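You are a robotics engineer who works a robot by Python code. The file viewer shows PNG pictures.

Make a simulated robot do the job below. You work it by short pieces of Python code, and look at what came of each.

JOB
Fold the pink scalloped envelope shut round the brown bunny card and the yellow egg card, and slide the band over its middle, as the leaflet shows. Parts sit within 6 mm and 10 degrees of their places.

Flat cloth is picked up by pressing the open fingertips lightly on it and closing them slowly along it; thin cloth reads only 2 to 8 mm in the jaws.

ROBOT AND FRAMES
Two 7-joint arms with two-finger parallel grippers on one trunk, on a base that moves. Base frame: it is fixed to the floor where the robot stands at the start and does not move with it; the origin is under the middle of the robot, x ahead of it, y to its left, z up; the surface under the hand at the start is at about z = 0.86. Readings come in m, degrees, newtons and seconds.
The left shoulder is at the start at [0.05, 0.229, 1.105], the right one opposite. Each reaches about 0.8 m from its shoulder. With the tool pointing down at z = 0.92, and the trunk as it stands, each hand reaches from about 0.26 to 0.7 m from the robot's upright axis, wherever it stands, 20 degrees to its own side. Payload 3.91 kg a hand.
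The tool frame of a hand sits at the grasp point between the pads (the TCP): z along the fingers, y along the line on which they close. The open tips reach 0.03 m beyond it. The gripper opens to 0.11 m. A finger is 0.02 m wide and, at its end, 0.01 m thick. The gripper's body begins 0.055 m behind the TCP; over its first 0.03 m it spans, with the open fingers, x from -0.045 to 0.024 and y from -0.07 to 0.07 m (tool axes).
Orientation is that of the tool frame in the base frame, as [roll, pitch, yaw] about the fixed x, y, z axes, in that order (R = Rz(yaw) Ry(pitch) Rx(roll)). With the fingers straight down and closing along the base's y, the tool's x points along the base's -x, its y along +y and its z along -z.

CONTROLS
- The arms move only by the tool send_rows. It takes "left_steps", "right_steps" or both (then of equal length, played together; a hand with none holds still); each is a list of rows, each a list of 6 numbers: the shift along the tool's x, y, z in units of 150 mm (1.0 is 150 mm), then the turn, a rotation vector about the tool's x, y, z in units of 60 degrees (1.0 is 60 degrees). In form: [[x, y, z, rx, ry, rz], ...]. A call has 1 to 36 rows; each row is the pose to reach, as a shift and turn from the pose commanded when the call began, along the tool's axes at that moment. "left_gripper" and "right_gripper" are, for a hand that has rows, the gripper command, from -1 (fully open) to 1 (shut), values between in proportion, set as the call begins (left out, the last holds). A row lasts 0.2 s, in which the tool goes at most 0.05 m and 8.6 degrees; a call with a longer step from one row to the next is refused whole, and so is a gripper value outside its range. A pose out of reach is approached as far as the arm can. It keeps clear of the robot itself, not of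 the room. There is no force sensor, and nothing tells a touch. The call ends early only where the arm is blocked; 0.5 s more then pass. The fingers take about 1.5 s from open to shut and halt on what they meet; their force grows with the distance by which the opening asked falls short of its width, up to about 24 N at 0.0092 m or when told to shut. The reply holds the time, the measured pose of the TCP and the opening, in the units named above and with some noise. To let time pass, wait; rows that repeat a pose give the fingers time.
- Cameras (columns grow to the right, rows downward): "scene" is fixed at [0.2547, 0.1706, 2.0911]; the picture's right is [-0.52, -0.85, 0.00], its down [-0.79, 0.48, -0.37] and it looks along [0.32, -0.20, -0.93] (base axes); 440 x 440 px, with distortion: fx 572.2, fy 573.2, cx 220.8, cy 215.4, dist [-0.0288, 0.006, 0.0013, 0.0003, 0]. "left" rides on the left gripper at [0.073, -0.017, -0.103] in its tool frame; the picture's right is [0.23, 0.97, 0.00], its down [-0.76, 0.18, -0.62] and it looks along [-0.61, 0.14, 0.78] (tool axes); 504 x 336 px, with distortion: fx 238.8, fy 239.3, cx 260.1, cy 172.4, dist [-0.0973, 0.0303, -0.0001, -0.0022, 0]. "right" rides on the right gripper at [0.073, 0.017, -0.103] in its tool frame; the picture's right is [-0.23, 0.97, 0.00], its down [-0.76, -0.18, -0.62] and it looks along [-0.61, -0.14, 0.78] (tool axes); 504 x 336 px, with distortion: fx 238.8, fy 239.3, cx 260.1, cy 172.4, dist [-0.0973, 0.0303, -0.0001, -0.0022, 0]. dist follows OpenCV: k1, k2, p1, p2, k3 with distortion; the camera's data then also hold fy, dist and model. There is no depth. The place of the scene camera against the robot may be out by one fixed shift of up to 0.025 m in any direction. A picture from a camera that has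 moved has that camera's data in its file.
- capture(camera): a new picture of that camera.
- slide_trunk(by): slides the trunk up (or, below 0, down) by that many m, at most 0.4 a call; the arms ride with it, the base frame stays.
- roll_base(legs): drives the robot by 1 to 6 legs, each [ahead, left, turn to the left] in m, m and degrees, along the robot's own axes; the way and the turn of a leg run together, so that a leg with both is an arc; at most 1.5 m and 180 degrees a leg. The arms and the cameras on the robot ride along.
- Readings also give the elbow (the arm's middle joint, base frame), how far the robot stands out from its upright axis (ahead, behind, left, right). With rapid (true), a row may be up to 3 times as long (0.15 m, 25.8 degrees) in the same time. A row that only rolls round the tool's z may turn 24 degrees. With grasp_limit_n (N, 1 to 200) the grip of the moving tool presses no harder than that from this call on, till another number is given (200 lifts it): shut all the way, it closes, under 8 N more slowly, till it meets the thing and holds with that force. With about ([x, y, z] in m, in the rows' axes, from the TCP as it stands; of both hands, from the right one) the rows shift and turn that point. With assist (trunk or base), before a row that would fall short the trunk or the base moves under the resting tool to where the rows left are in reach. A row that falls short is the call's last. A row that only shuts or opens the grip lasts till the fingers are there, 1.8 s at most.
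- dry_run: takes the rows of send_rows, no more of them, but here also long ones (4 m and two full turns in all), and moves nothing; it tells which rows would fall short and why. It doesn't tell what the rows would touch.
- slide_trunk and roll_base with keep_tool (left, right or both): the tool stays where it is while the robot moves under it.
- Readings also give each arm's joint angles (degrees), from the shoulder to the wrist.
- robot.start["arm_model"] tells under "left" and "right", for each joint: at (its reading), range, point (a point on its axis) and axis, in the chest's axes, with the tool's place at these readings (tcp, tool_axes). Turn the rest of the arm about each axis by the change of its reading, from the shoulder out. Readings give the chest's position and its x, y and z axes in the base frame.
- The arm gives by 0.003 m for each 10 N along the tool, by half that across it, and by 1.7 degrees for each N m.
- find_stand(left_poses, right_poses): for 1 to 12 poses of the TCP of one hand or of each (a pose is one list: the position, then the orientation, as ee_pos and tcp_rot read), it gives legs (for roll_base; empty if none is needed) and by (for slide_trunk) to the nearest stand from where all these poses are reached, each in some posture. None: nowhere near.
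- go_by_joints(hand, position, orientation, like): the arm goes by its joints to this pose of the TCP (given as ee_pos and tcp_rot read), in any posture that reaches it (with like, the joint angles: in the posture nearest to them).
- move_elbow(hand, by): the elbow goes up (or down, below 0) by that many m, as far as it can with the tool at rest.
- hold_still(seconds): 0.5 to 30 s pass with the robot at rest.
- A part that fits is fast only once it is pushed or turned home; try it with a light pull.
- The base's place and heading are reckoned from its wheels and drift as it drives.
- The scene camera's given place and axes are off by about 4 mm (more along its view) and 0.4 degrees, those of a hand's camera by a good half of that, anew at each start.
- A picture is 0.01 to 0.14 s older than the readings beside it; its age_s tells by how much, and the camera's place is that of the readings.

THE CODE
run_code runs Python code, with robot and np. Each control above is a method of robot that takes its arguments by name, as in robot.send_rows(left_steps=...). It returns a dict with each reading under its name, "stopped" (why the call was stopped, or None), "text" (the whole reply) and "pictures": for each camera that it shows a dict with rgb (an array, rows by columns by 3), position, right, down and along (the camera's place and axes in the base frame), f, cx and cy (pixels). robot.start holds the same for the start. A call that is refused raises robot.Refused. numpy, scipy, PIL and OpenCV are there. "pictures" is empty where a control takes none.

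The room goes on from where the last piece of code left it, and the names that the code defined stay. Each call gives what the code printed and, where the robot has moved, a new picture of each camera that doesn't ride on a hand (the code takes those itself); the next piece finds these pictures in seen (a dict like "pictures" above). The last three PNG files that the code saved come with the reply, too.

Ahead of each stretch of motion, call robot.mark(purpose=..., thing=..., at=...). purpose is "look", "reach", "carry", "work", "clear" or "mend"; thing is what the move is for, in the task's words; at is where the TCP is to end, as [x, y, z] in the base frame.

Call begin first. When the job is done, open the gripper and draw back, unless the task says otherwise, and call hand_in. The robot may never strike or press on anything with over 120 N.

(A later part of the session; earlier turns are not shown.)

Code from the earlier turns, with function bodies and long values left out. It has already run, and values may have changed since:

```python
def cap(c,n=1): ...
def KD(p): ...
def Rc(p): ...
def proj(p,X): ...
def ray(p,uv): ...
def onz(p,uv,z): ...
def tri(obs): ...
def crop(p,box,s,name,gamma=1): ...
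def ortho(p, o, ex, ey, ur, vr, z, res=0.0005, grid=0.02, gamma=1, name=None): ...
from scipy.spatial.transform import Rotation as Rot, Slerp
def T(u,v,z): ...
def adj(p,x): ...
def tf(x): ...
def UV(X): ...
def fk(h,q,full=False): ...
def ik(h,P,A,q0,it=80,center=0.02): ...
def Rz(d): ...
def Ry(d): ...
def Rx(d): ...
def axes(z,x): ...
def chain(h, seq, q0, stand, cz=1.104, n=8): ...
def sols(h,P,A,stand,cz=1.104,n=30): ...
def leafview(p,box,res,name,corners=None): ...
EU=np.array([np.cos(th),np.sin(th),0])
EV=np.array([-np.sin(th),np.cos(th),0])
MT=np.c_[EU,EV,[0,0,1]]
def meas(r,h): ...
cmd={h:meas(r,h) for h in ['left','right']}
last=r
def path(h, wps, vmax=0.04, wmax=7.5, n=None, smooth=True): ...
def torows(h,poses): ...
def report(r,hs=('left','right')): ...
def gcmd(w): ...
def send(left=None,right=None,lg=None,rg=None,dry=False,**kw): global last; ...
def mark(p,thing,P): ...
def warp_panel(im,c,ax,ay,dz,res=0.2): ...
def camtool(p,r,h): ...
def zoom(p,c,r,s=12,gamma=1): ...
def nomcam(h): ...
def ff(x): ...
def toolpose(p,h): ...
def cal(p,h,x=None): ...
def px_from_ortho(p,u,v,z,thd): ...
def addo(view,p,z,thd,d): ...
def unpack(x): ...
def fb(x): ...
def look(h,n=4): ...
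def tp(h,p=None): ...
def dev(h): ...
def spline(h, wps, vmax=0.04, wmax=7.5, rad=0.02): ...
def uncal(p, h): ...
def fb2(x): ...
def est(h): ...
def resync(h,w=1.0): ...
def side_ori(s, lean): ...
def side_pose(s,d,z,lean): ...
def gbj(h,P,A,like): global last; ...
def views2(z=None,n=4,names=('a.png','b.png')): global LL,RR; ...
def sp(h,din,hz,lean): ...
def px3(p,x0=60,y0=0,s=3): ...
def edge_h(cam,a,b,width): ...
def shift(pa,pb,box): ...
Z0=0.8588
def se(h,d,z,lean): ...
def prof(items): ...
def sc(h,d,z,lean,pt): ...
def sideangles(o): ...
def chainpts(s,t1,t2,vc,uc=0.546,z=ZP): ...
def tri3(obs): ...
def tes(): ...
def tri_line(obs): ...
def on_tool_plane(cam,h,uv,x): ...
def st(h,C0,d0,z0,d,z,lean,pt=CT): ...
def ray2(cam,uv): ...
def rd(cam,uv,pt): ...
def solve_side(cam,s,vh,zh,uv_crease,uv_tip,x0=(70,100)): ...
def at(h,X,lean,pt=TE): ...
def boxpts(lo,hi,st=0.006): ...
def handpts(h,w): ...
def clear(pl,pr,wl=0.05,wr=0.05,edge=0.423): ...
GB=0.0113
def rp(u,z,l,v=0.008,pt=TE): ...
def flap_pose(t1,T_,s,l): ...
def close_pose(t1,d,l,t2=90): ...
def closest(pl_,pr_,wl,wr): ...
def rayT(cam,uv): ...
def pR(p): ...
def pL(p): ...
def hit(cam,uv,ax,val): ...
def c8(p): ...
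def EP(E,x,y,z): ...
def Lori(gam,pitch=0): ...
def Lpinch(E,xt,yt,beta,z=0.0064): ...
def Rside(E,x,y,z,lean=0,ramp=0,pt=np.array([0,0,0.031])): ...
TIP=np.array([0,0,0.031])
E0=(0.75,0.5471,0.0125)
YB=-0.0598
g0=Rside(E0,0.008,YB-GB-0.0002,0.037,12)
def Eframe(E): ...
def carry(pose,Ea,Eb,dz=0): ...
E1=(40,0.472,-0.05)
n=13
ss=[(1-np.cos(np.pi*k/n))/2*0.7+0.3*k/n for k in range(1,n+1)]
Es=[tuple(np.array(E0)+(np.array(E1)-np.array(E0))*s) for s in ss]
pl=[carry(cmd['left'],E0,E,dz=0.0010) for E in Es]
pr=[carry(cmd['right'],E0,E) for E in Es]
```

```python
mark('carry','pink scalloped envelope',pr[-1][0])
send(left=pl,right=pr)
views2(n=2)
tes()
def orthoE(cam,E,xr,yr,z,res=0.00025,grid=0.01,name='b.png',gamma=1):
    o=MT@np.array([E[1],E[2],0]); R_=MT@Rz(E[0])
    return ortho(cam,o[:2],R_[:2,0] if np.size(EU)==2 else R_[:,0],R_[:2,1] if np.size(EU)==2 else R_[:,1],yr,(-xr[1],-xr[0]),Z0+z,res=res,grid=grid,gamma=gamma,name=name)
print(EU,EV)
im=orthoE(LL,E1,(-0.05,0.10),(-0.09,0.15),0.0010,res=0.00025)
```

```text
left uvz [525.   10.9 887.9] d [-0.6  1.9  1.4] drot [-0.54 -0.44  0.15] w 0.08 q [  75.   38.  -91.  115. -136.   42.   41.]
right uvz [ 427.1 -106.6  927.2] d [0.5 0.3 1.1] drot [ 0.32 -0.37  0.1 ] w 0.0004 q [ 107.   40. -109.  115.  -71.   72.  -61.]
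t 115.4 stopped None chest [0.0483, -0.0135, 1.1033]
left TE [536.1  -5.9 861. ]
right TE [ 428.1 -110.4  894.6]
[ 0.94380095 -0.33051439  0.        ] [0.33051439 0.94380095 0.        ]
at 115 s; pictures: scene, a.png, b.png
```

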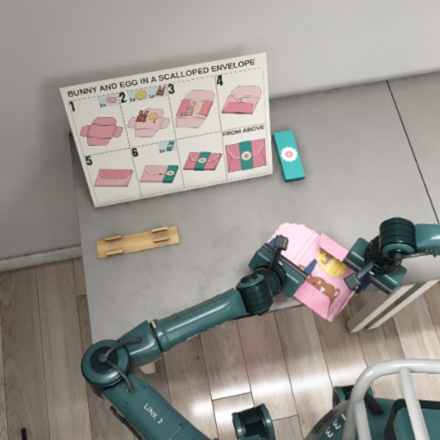

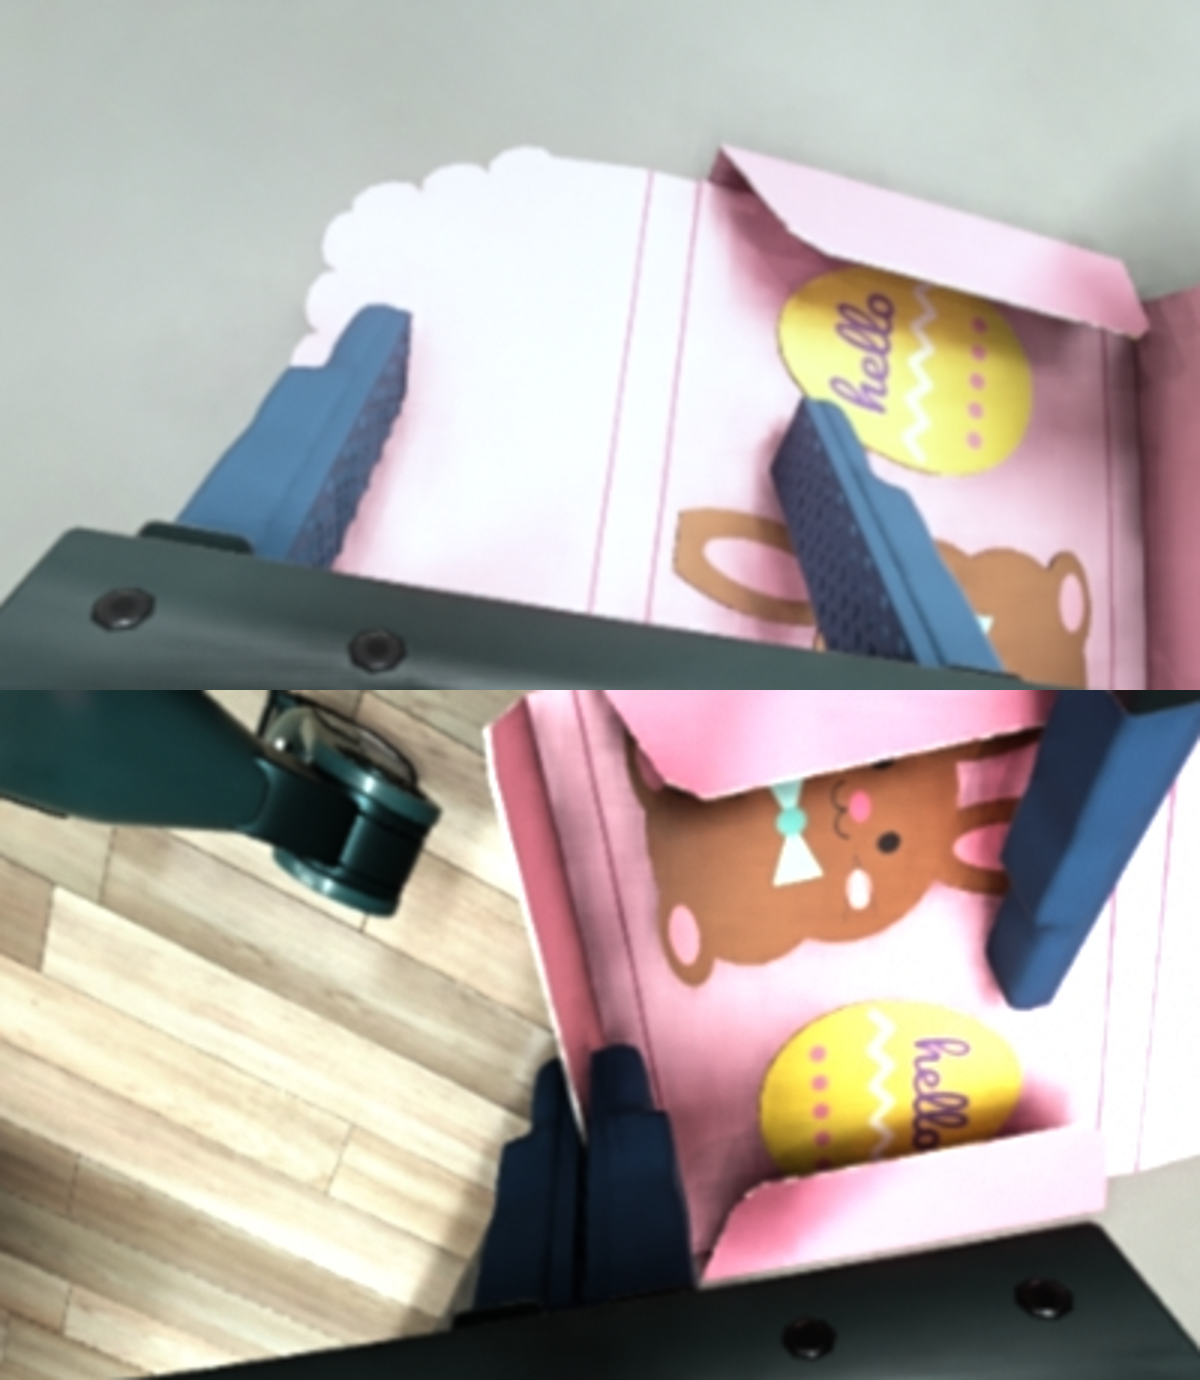

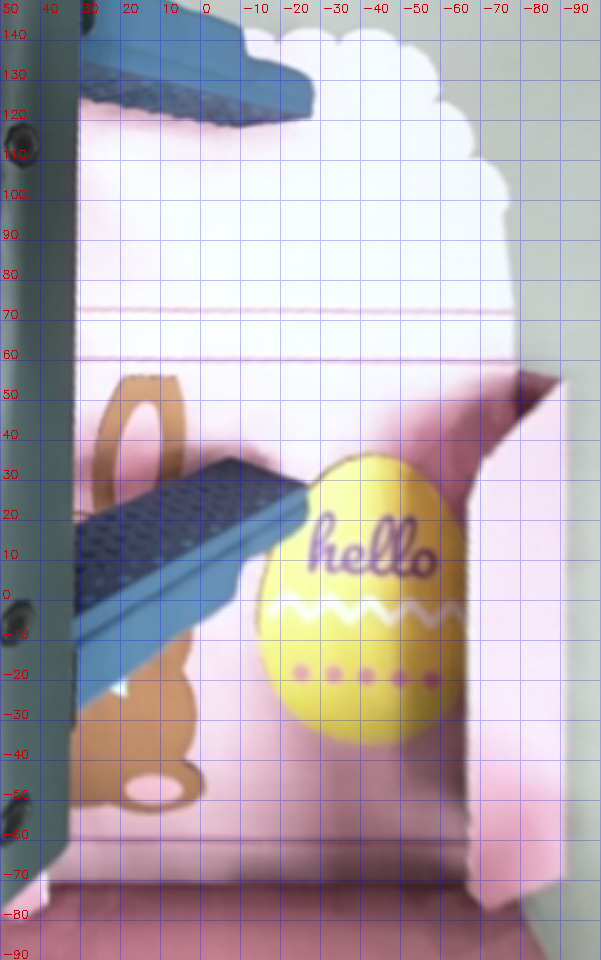

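```python
P,A=cmd['left']
mark('work','pink scalloped envelope',P-[0,0,0.0028])
send(left=[(P-[0,0,0.0014],A),(P-[0,0,0.0028],A)])
views2(n=2)
tes();tes()
im=orthoE(RR,E1,(-0.09,0.09),(-0.09,0.09),0.0010,res=0.00025)
```

```text
left uvz [525.3   8.  887.3] d [-0.3 -1.1  3.6] drot [-0.35 -0.37  0.13] w 0.08 q [  75.   38.  -91.  115. -136.   42.   41.]
t 115.9 stopped None chest [0.0482, -0.0135, 1.1034]
left TE [535.4  -4.7 860.3]
right TE [ 428.1 -110.4  894.6]
left TE [535.4  -4.7 860.3]
right TE [ 428.1 -110.4  894.6]
at 116 s; pictures: scene, a.png, b.png
```

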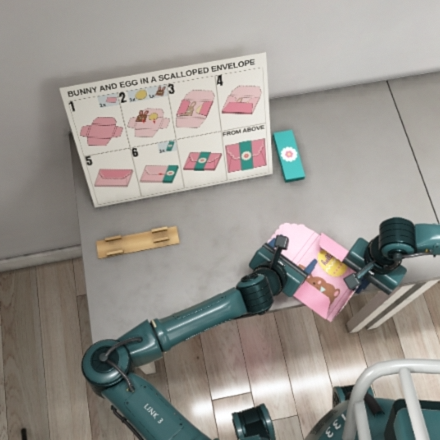

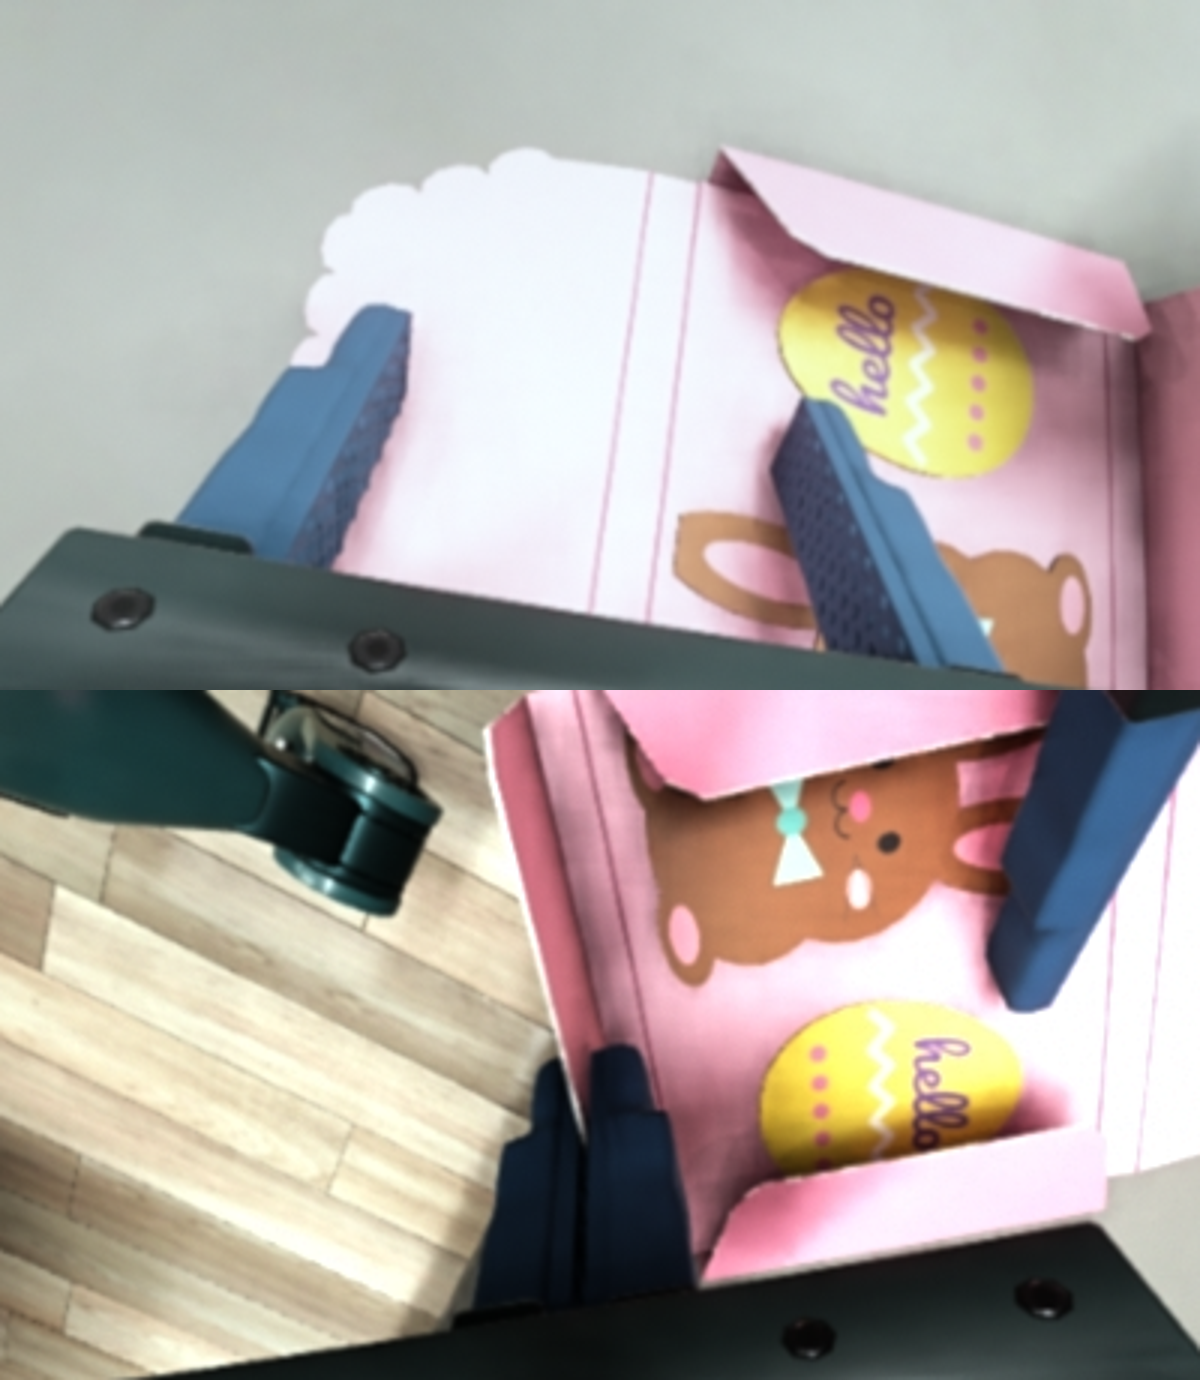

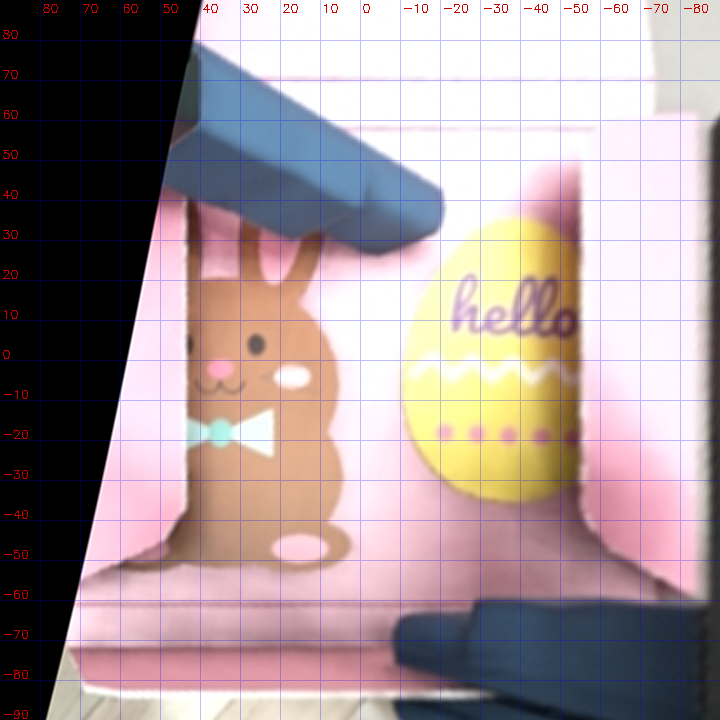

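```python
E1m=(40,)+tuple(EP(E1,0.0003,-0.0014,0)[:2])
P0,A0=cmd['right']
root=EP(E1m,0,YB-GB,0.0005)
xe=EP(E1m,1,0,0)-EP(E1m,0,0,0)
pr=[]
for t1 in (10,24,39,54,69,82,92,97):
    t=np.radians(t1); rt=EP(E1m,0,YB-GB*np.cos(t),0.0005+GB*np.sin(t)+0.0004*t1/97)
    R_=Rot.from_rotvec(-xe*np.radians(20*t1/97)).as_matrix()
    pr.append((rt+R_@(P0-root),R_@A0))
print(np.round(Rz(-40)@(pr[-1][0]-P0)*1000,1))
clear([cmd['left']],pr,0.08,0)
mark('work','bottom flap of the pink scalloped envelope',pr[-1][0])
send(right=pr)
views2(n=2)
tes(); dev('right')
```

```text
[35.5  0.   7.2]
hands,tableL,tableR,leaflet [(64, -3, 36, 137), (62, -3, 38, 137), (60, -3, 40, 137), (58, -3, 41, 137), (50, -3, 42, 137), (43, -3, 42, 137), (38, -3, 41, 137), (35, -3, 41, 137)]
right uvz [453.2 -85.  934.6] d [-0.7 -0.9  1.3] drot [-0.08  0.17  0.1 ] w 0.0004 q [ 105.   23. -110.   92.  -57.   90.  -66.]
t 117.9 stopped None chest [0.0479, -0.0136, 1.1031]
left TE [535.1  -4.5 860.2]
right TE [446.  -94.9 903.2]
right true [452.39 -85.16 933.62] dev [-1.44 -1.06  0.32] rot [-0.02  0.11  0.12]
at 118 s; pictures: scene, a.png
```

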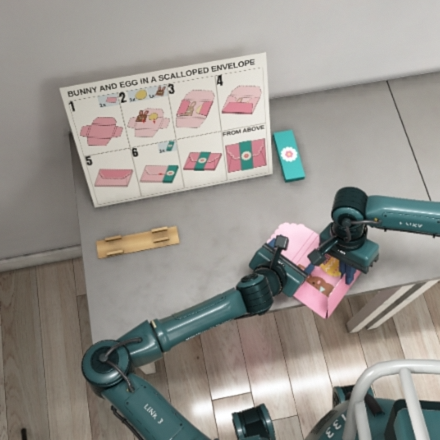

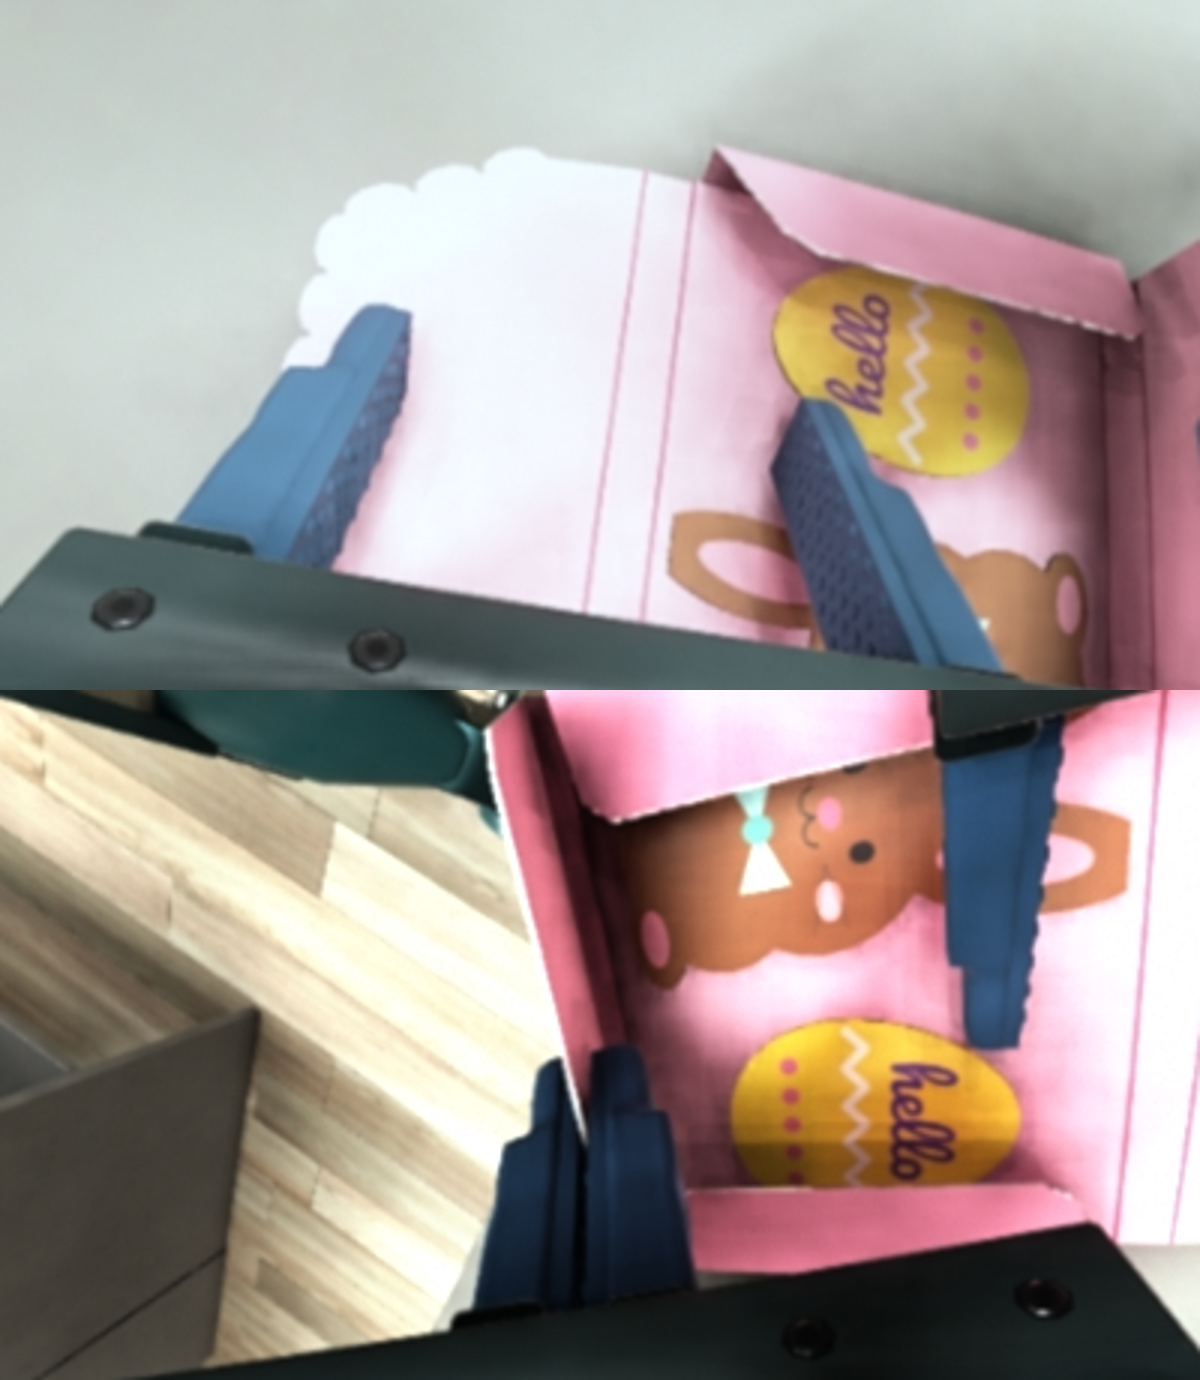

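```python
crop(LL,(400,60,480,240),6,'a.png',gamma=0.6)
crop(RR,(200,0,320,140),8,'b.png',gamma=0.5)
def toE(E,X):
    o,R_=Eframe(E); q=R_.T@(np.array(X)-o); return np.round(np.array([-q[1],q[0],q[2]])*1000,1)
print('inner',[toE(E1m,hit(LL,pL(p),2,Z0+0.0008)) for p in [(1100,345),(1106,680)]])
print('top inner',[toE(E1m,hit(LL,pL(p),2,Z0+0.0008)) for p in [(695,185),(642,620)]])
for z in (0.009,0.0105,0.012):
    print('outer',z,[toE(E1m,hit(LL,pL(p),2,Z0+z)) for p in [(1138,283),(1150,680)]])
```

```text
inner [array([ 59. , -57. ,   0.8]), array([-31.6, -55.9,   0.8])]
top inner [array([74.5, 62.4,  0.8]), array([-32.8,  63. ,   0.8])]
outer 0.009 [array([ 75.3, -62.6,   9. ]), array([-31. , -60.5,   9. ])]
outer 0.0105 [array([ 74. , -60.9,  10.5]), array([-31.1, -58.8,  10.5])]
outer 0.012 [array([ 72.7, -59.2,  12. ]), array([-31.3, -57.1,  12. ])]
at 118 s; pictures: a.png, b.png
```

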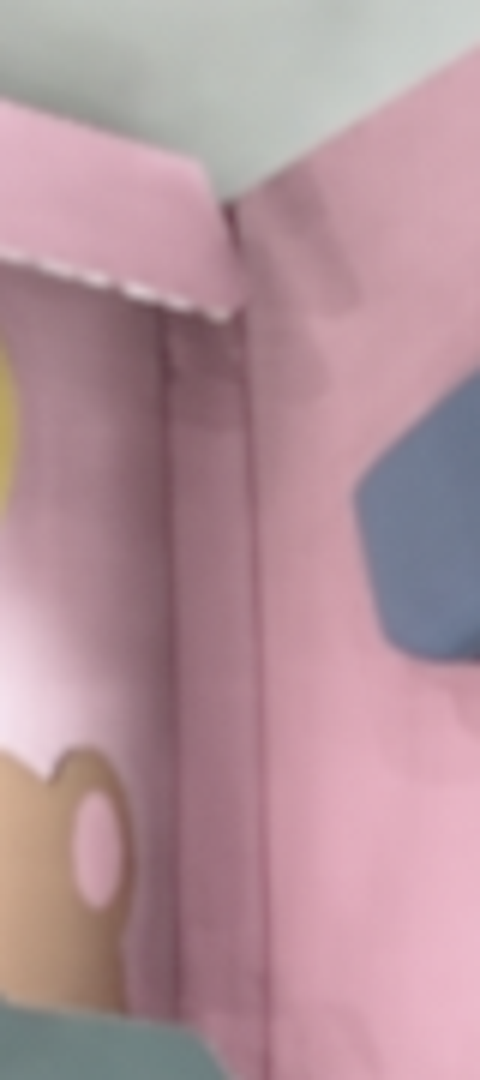

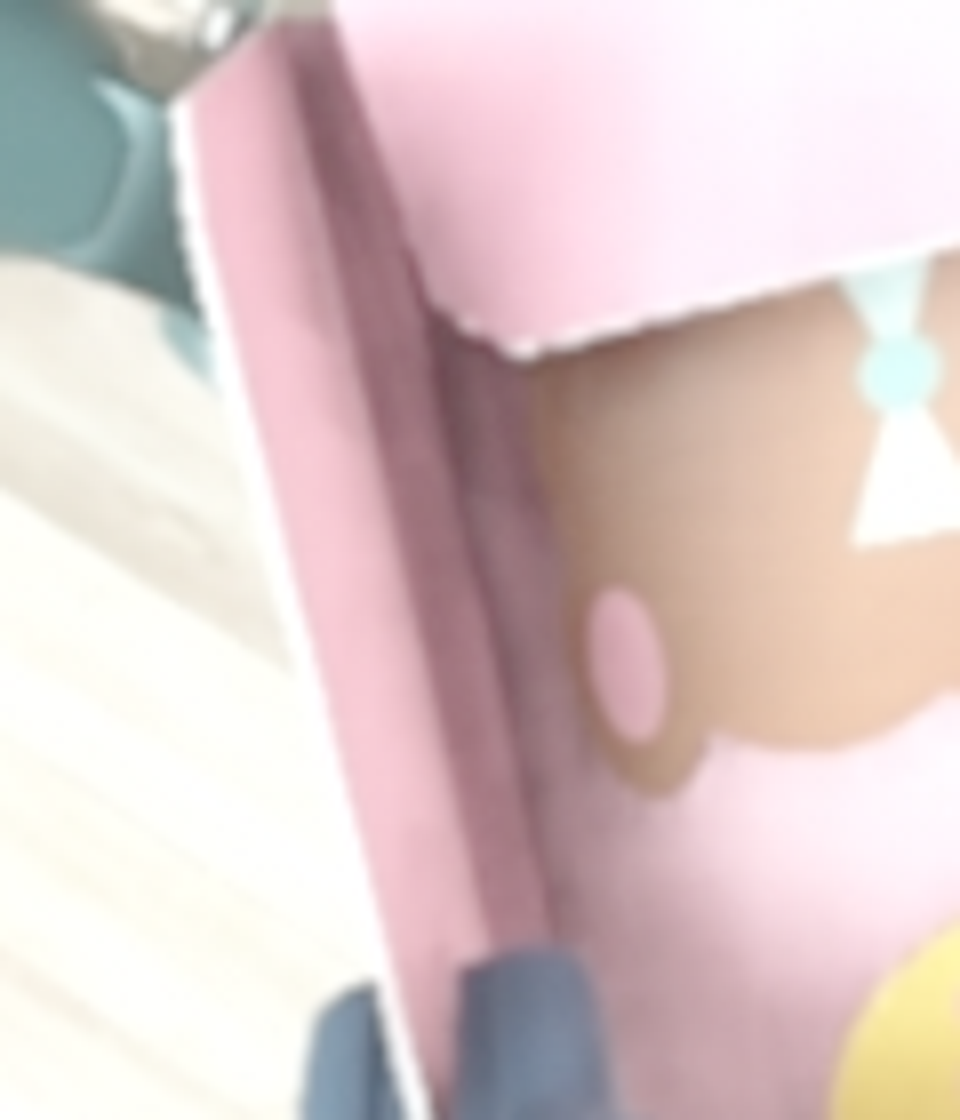

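```python
def zp(p,org,s): return np.array([org[0]+(p[0]+0.5)/s-0.5,org[1]+(p[1]+0.5)/s-0.5])
def gusset(cam,pin,pout,g,sgn,E):
    a=toE(E,hit(cam,pin,2,Z0+0.0008)); best=None
    for t in np.arange(0,130,0.5):
        z=0.0008+g*np.sin(np.radians(t)); b=toE(E,hit(cam,pout,2,Z0+z))
        e=b[1]-(a[1]+sgn*g*1000*np.cos(np.radians(t)))
        if abs(e)<0.12: print('  t1',t,a,b)
gusset(LL,zp((177,800),(400,60),6),zp((263,800),(400,60),6),GB,-1,E1m)
print('R');gusset(RR,zp((508,700),(200,0),8),zp((440,700),(200,0),8),GB,-1,E1m)
P,A=cmd['right']; ye=EP(E1m,0,1,0)-EP(E1m,0,0,0)
send(right=[(P+ye*0.0026,A)])
views2(n=2)
crop(LL,(400,60,480,240),6,'a.png',gamma=0.6)
crop(RR,(200,0,320,140),8,'b.png',gamma=0.5)
```

```text
t1 13.5 [ -6.4 -56.9   0.8] [ -5.1 -68.    3.4]
  t1 14.0 [ -6.4 -56.9   0.8] [ -5.1 -67.9   3.5]
  t1 14.5 [ -6.4 -56.9   0.8] [ -5.2 -67.8   3.6]
  t1 83.0 [ -6.4 -56.9   0.8] [ -7.5 -58.2  12. ]
  t1 83.5 [ -6.4 -56.9   0.8] [ -7.5 -58.2  12. ]
  t1 84.0 [ -6.4 -56.9   0.8] [ -7.5 -58.2  12. ]
R
  t1 80.0 [-14.7 -56.9   0.8] [-17.1 -58.8  11.9]
  t1 80.5 [-14.7 -56.9   0.8] [-17.1 -58.8  11.9]
right uvz [456.4 -83.2 934.3] d [ 0.5 -0.8  1. ] drot [-0.16  0.11  0.19] w 0.0004 q [ 105.   23. -110.   91.  -57.   90.  -66.]
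t 118.7 stopped None chest [0.0479, -0.0135, 1.1031]
at 119 s; pictures: scene, a.png, b.png
```

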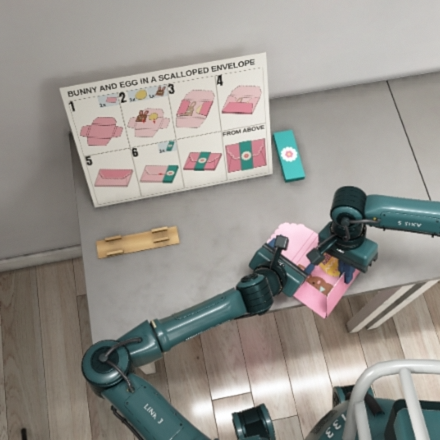

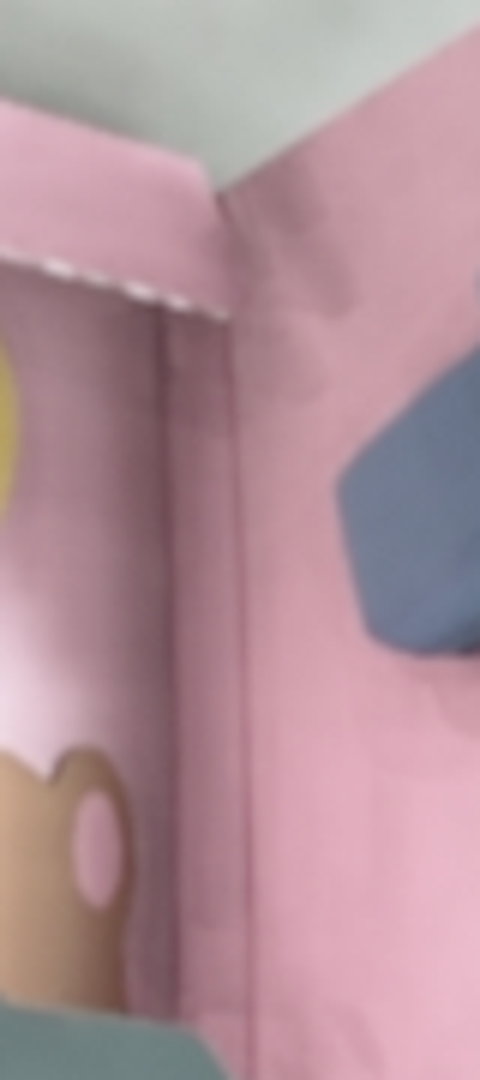

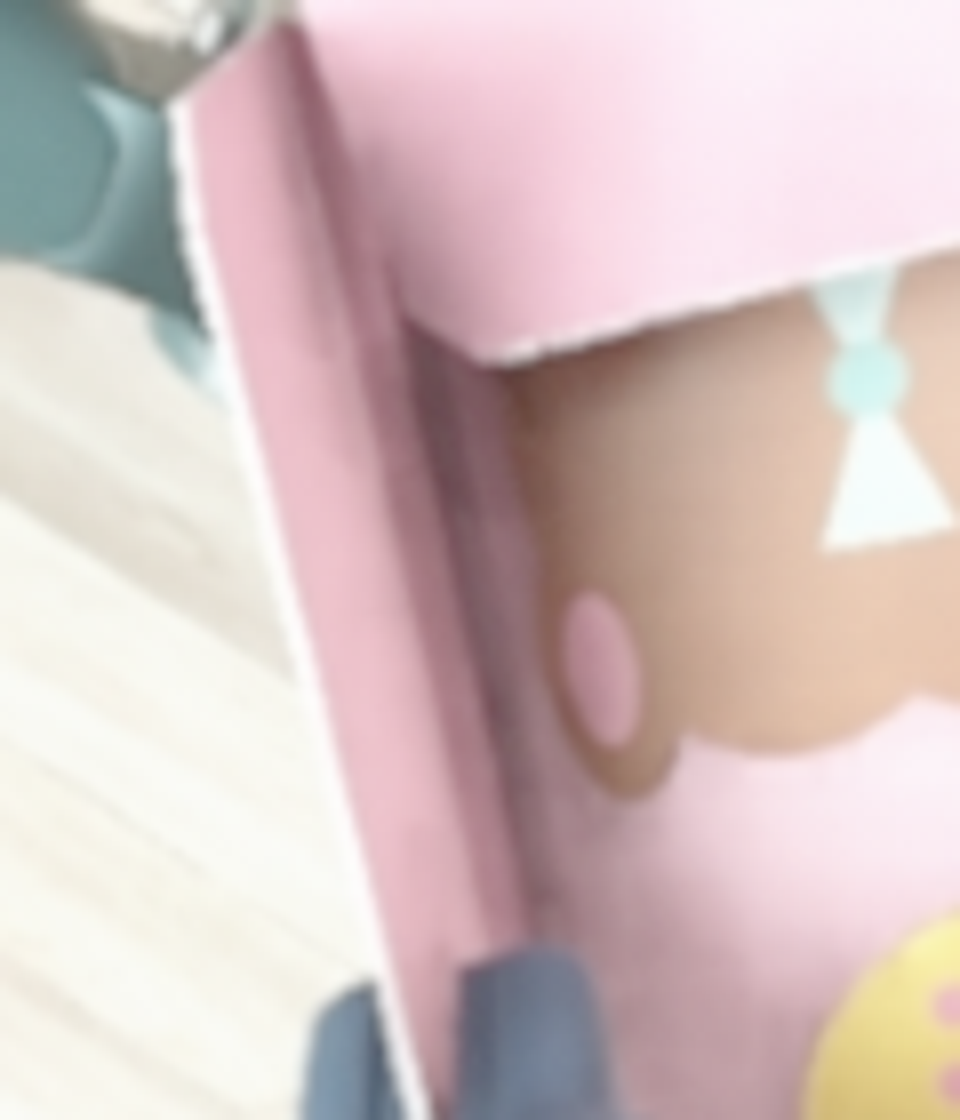

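```python
P,A=cmd['right']
E1m=(40,)+tuple(EP(E1,0.0005,0.0008,0)[:2])
hov=Rside(E1m,0.016,-0.082,0.096,12)
w=[(P-A[:,2]*0.004,A,0.004),(P-A[:,2]*0.042,A,0.022),Rside(E1m,0.012,-0.050,0.098,12,8),hov]
pr=spline('right',w,vmax=0.025,wmax=7.5,rad=0.008)
clear([cmd['left']],pr,0.08,0.03)
for P_,A_ in pr: print(toE(E1m,P_+A_@TIP),end=' ')
mark('clear','bottom flap of the pink scalloped envelope',pr[-1][0])
send(right=[cmd['right']]+pr,rg=0.02)
views2(n=2)
tes()
```

```text
hands,tableL,tableR,leaflet [(32, -3, 41, 137), (32, -3, 58, 137), (37, -3, 75, 137), (50, -3, 86, 137), (67, -3, 93, 137), (85, -3, 94, 137)]
[  8.7 -42.5  51.2] [ 12.6 -36.2  68.6] [ 15.4 -33.8  85.1] [ 13.3 -43.9  93.7] [ 13.4 -61.   97.2] [ 16. -82.  96.] right uvz [ 422.7 -120.   985.1] d [-1.8 -0.3 -0. ] drot [ 0.25 -0.3   0.22] w 0.0201 q [ 114.   43. -105.  115.  -63.   78.  -63.]
t 121.2 stopped None chest [0.0482, -0.0135, 1.1037]
left TE [536.   -4.8 860.2]
right TE [ 425.  -121.5  953.7]
at 121 s; pictures: scene, a.png
```

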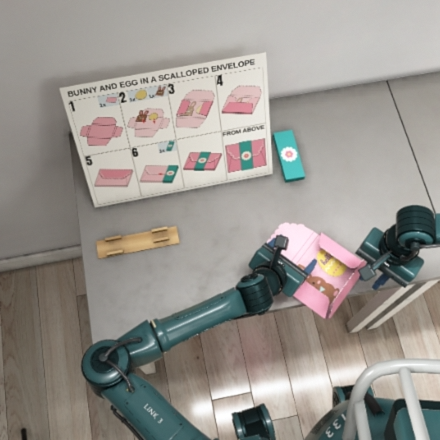

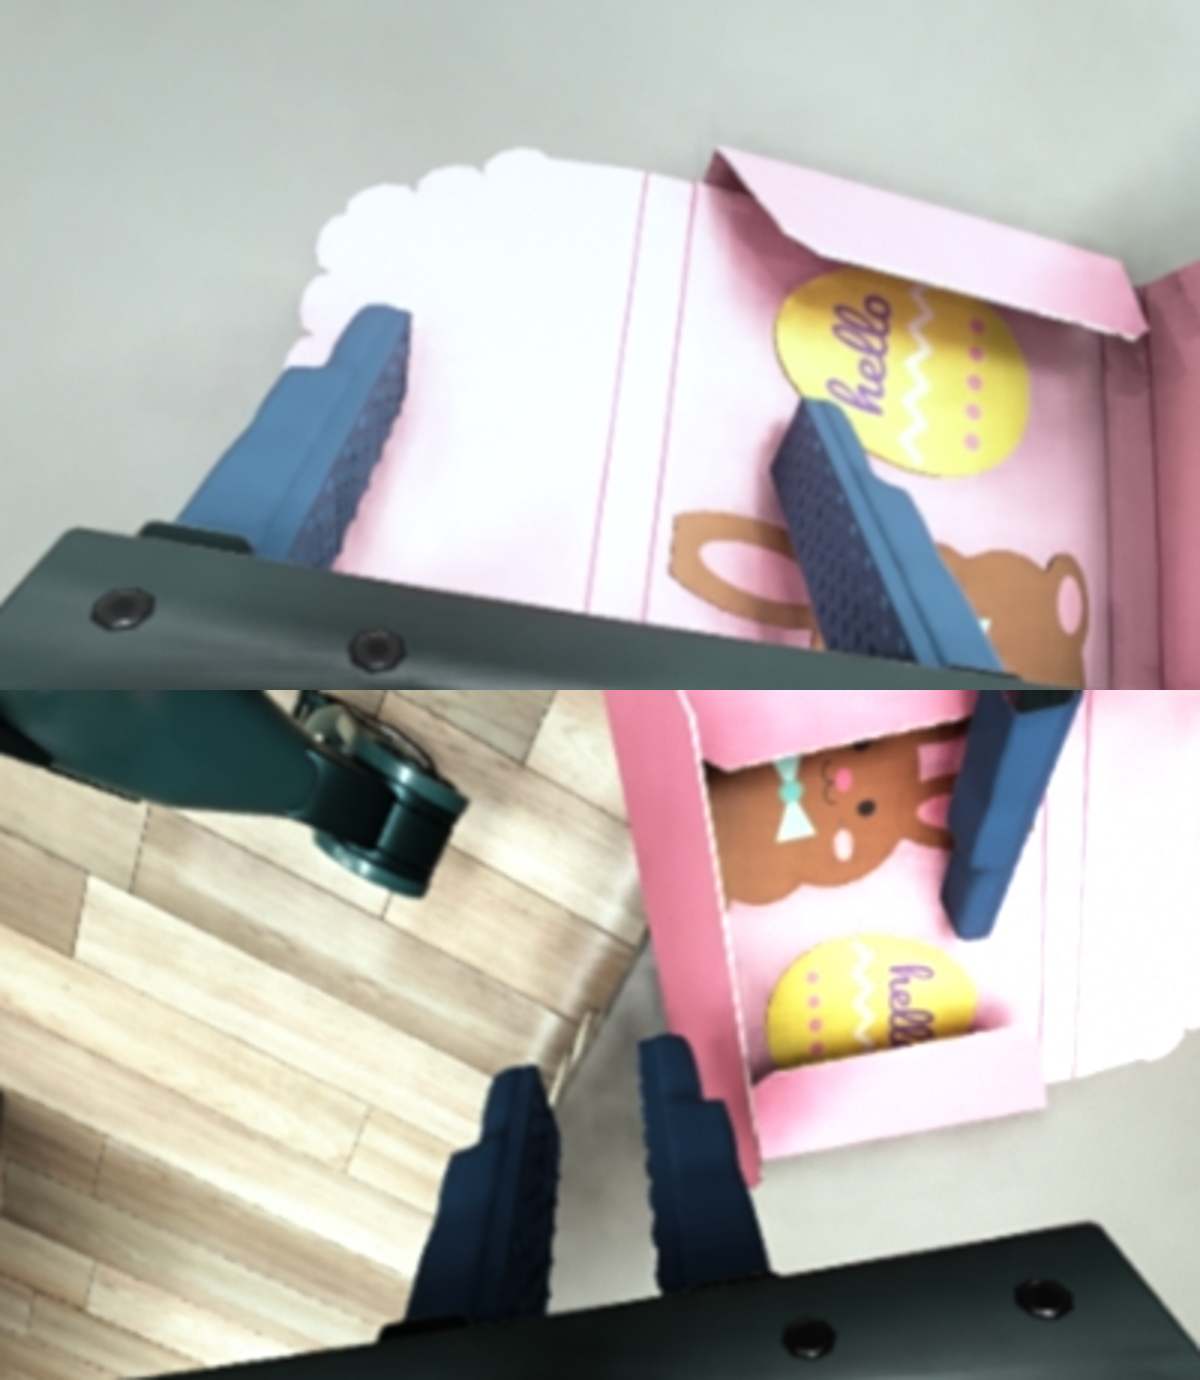

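```python
print('top inner R',[toE(E1m,hit(RR,pR(p),2,Z0+0.0008)) for p in [(1046,830),(1043,1050)]])
print('top outer R',[toE(E1m,hit(RR,pR(p),2,Z0+0.0008)) for p in [(1090,720),(1075,1075)]])
for z in (0.0105,):
    print('outer R',[toE(E1m,hit(RR,pR(p),2,Z0+z)) for p in [(607,700),(668,1030)]])
for z in (0.079,0.082):
    print('tip R',[toE(E1m,hit(RR,pR(p),2,Z0+z)) for p in [(692,720),(758,1160)]])
gusset(LL,pL((1104,500)),pL((1156,500)),GB,-1,E1m)
im=orthoE(RR,E1m,(-0.09,0.09),(-0.09,0.15),0.0010,res=0.0003)
crop(LL,(400,60,480,240),6,'a.png',gamma=0.6)
```

```text
top inner R [array([-11.5,  61.1,   0.8]), array([59.2, 61.6,  0.8])]
top outer R [array([-39. ,  73.6,   0.8]), array([70.6, 73.5,  0.8])]
outer R [array([-70.8, -64.6,  10.5]), array([ 24.5, -65.7,  10.5])]
tip R [array([-51.7, -49.2,  79. ]), array([ 45.2, -49.6,  79. ])]
tip R [array([-51.3, -49.5,  82. ]), array([ 43.9, -49.9,  82. ])]
at 121 s; pictures: b.png, a.png
```

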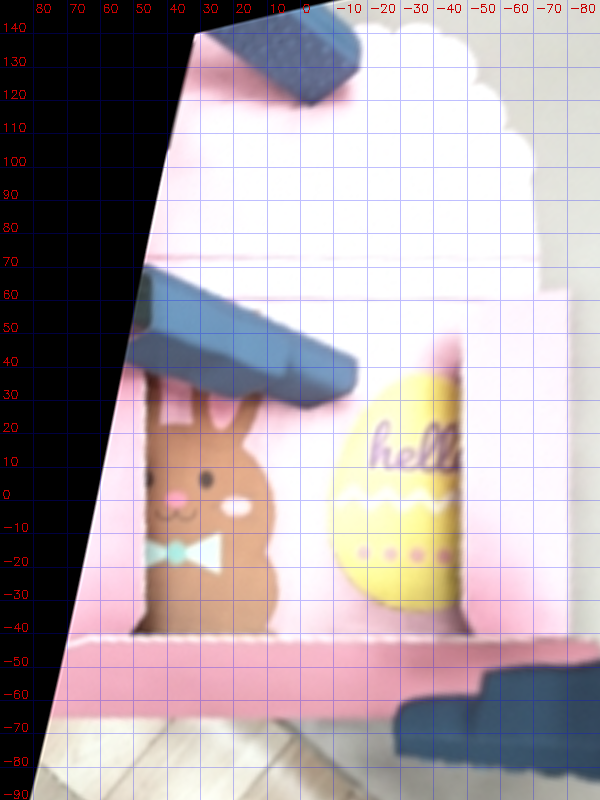

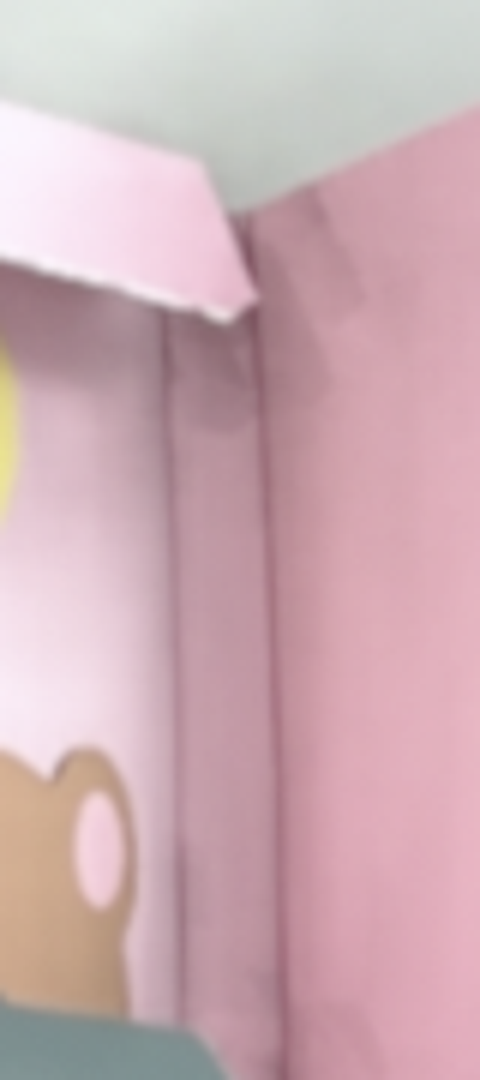

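```python
E1m=(40,)+tuple(EP(E1m,-0.0015,0.0012,0)[:2])
FC=np.array([-0.008,0.009,0.030])
def bf(t1,T_,d,off=0.0):
    t1,T_=np.radians([t1,T_])
    y=YB-GB*np.cos(t1)-d*np.cos(T_)-(0.0006+off)*np.sin(T_); z=0.0006+GB*np.sin(t1)+d*np.sin(T_)-(0.0006+off)*np.cos(T_)
    return y,z
ks=[(57,102,0.062,0.020),(57,102,0.050,0.010),(60,108,0.049,0),(68,122,0.050,0),(76,136,0.052,0),(83,150,0.054,0),(88,162,0.056,0),(91,172,0.057,0)]
w=[Rside(E1m,0.016,*bf(*k),lean=14,pt=FC)+((0.02 if i<2 else 0.011),) for i,k in enumerate(ks)]
pr=spline('right',w,vmax=0.011,rad=0.005)
clear([cmd['left']],pr,0.08,0.0)
for P_,A_ in pr: print(toE(E1m,P_+A_@FC),end=' ')
mark('work','bottom flap of the pink scalloped envelope',pr[-1][0])
send(right=pr,rg=0.0)
views2(n=2)
tes()
```

```text
hands,tableL,tableR,leaflet [(89, -3, 75, 137), (79, -3, 61, 137), (70, -3, 56, 137), (61, -3, 54, 137), (54, -3, 50, 137), (44, -3, 45, 137), (34, -3, 38, 137), (26, -3, 29, 137), (20, -3, 19, 137)]
[ 17.5 -72.6  76.9] [ 16.  -64.7  62.1] [ 16.  -54.1  58. ] [ 16.  -43.4  55.2] [ 16.  -33.   51.5] [ 16.  -23.4  46.3] [ 16.  -14.9  39.1] [16.  -8.  30.5] [16.  -3.2 20.4] right uvz [474.  -68.1 909.4] d [ 0.6 -0.4 -0.9] drot [ 0.06 -0.07  0.18] w 0.0002 q [ 103.   30. -108.  101.  -68.   71.  -67.]
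t 123.5 stopped None chest [0.0481, -0.0137, 1.1033]
left TE [535.8  -5.1 860.2]
right TE [474.7 -69.6 877.5]
at 123 s; pictures: scene, a.png
```

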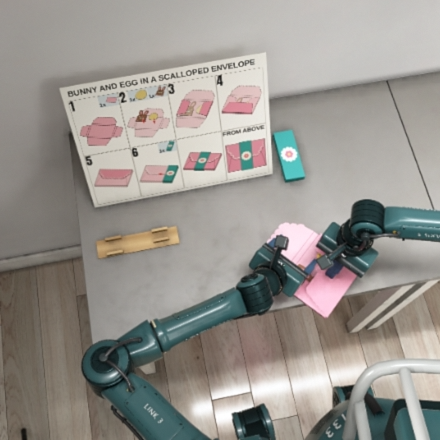

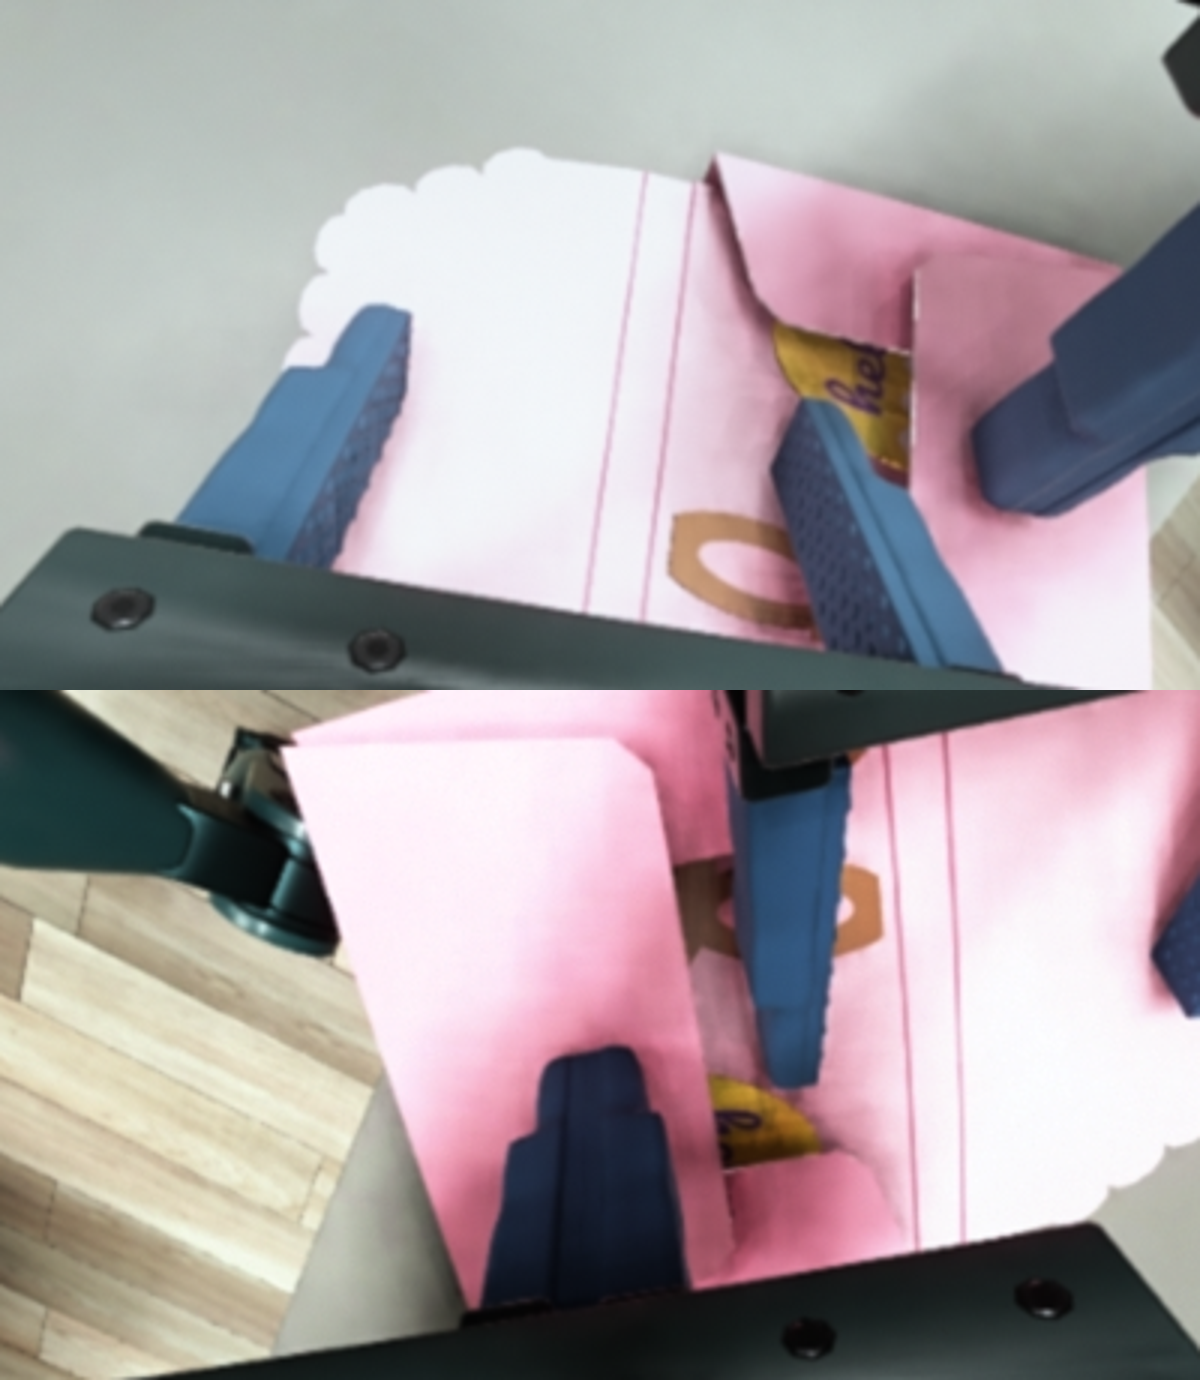

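```python
print('top inner R',[toE(E1m,hit(RR,pR(p),2,Z0+0.0008)) for p in [(885,750),(917,1245)]])
for z in (0.012,0.013):
    print('outer R',[toE(E1m,hit(RR,pR(p),2,Z0+z)) for p in [(282,748),(465,1300)]], 'side corner',toE(E1m,hit(RR,pR((292,734)),2,Z0+z-0.0015)))
for z in (0.019,0.022):
    print('tip R',[toE(E1m,hit(RR,pR(p),2,Z0+z)) for p in [(654,772),(737,1245)]],' L',[toE(E1m,hit(LL,pL(p),2,Z0+z)) for p in [(917,272),(910,480)]])
print('top inner L',[toE(E1m,hit(LL,pL(p),2,Z0+0.0008)) for p in [(695,185),(642,620)]])
print('outer L',[toE(E1m,hit(LL,pL(p),2,Z0+0.0125)) for p in [(1146,470),(1151,685)]])
print('table edge',[np.round(hit(RR,pR(p),2,Z0)*1000,1) for p in [(383,1078),(262,1378)]])
im=orthoE(RR,E1m,(-0.10,0.09),(-0.09,0.15),0.0125,res=0.0003)
```

```text
top inner R [array([-45.8,  59.4,   0.8]), array([71. , 59.4,  0.8])]
outer R [array([-71.9, -59.7,  12. ]), array([ 58.3, -60.4,  12. ])] side corner [-74.1 -57.4  10.5]
outer R [array([-71.7, -59.3,  13. ]), array([ 57.7, -60. ,  13. ])] side corner [-73.9 -57.   11.5]
tip R [array([-49.3,  11.1,  19. ]), array([51.8, 11.4, 19. ])]  L [array([54.1,  9.4, 19. ]), array([ 4.4, 10.2, 19. ])]
tip R [array([-48.9,  11. ,  22. ]), array([50.1, 11.3, 22. ])]  L [array([51.9, 11.3, 22. ]), array([ 3.3, 12.1, 22. ])]
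top inner L [array([76.7, 59. ,  0.8]), array([-30.6,  59.9,   0.8])]
outer L [array([ 21.6, -60.4,  12.5]), array([-30.6, -59.7,  12.5])]
table edge [array([421.3, -90.2, 858.8]), array([ 419.1, -199. ,  858.8])]
at 123 s; pictures: b.png
```

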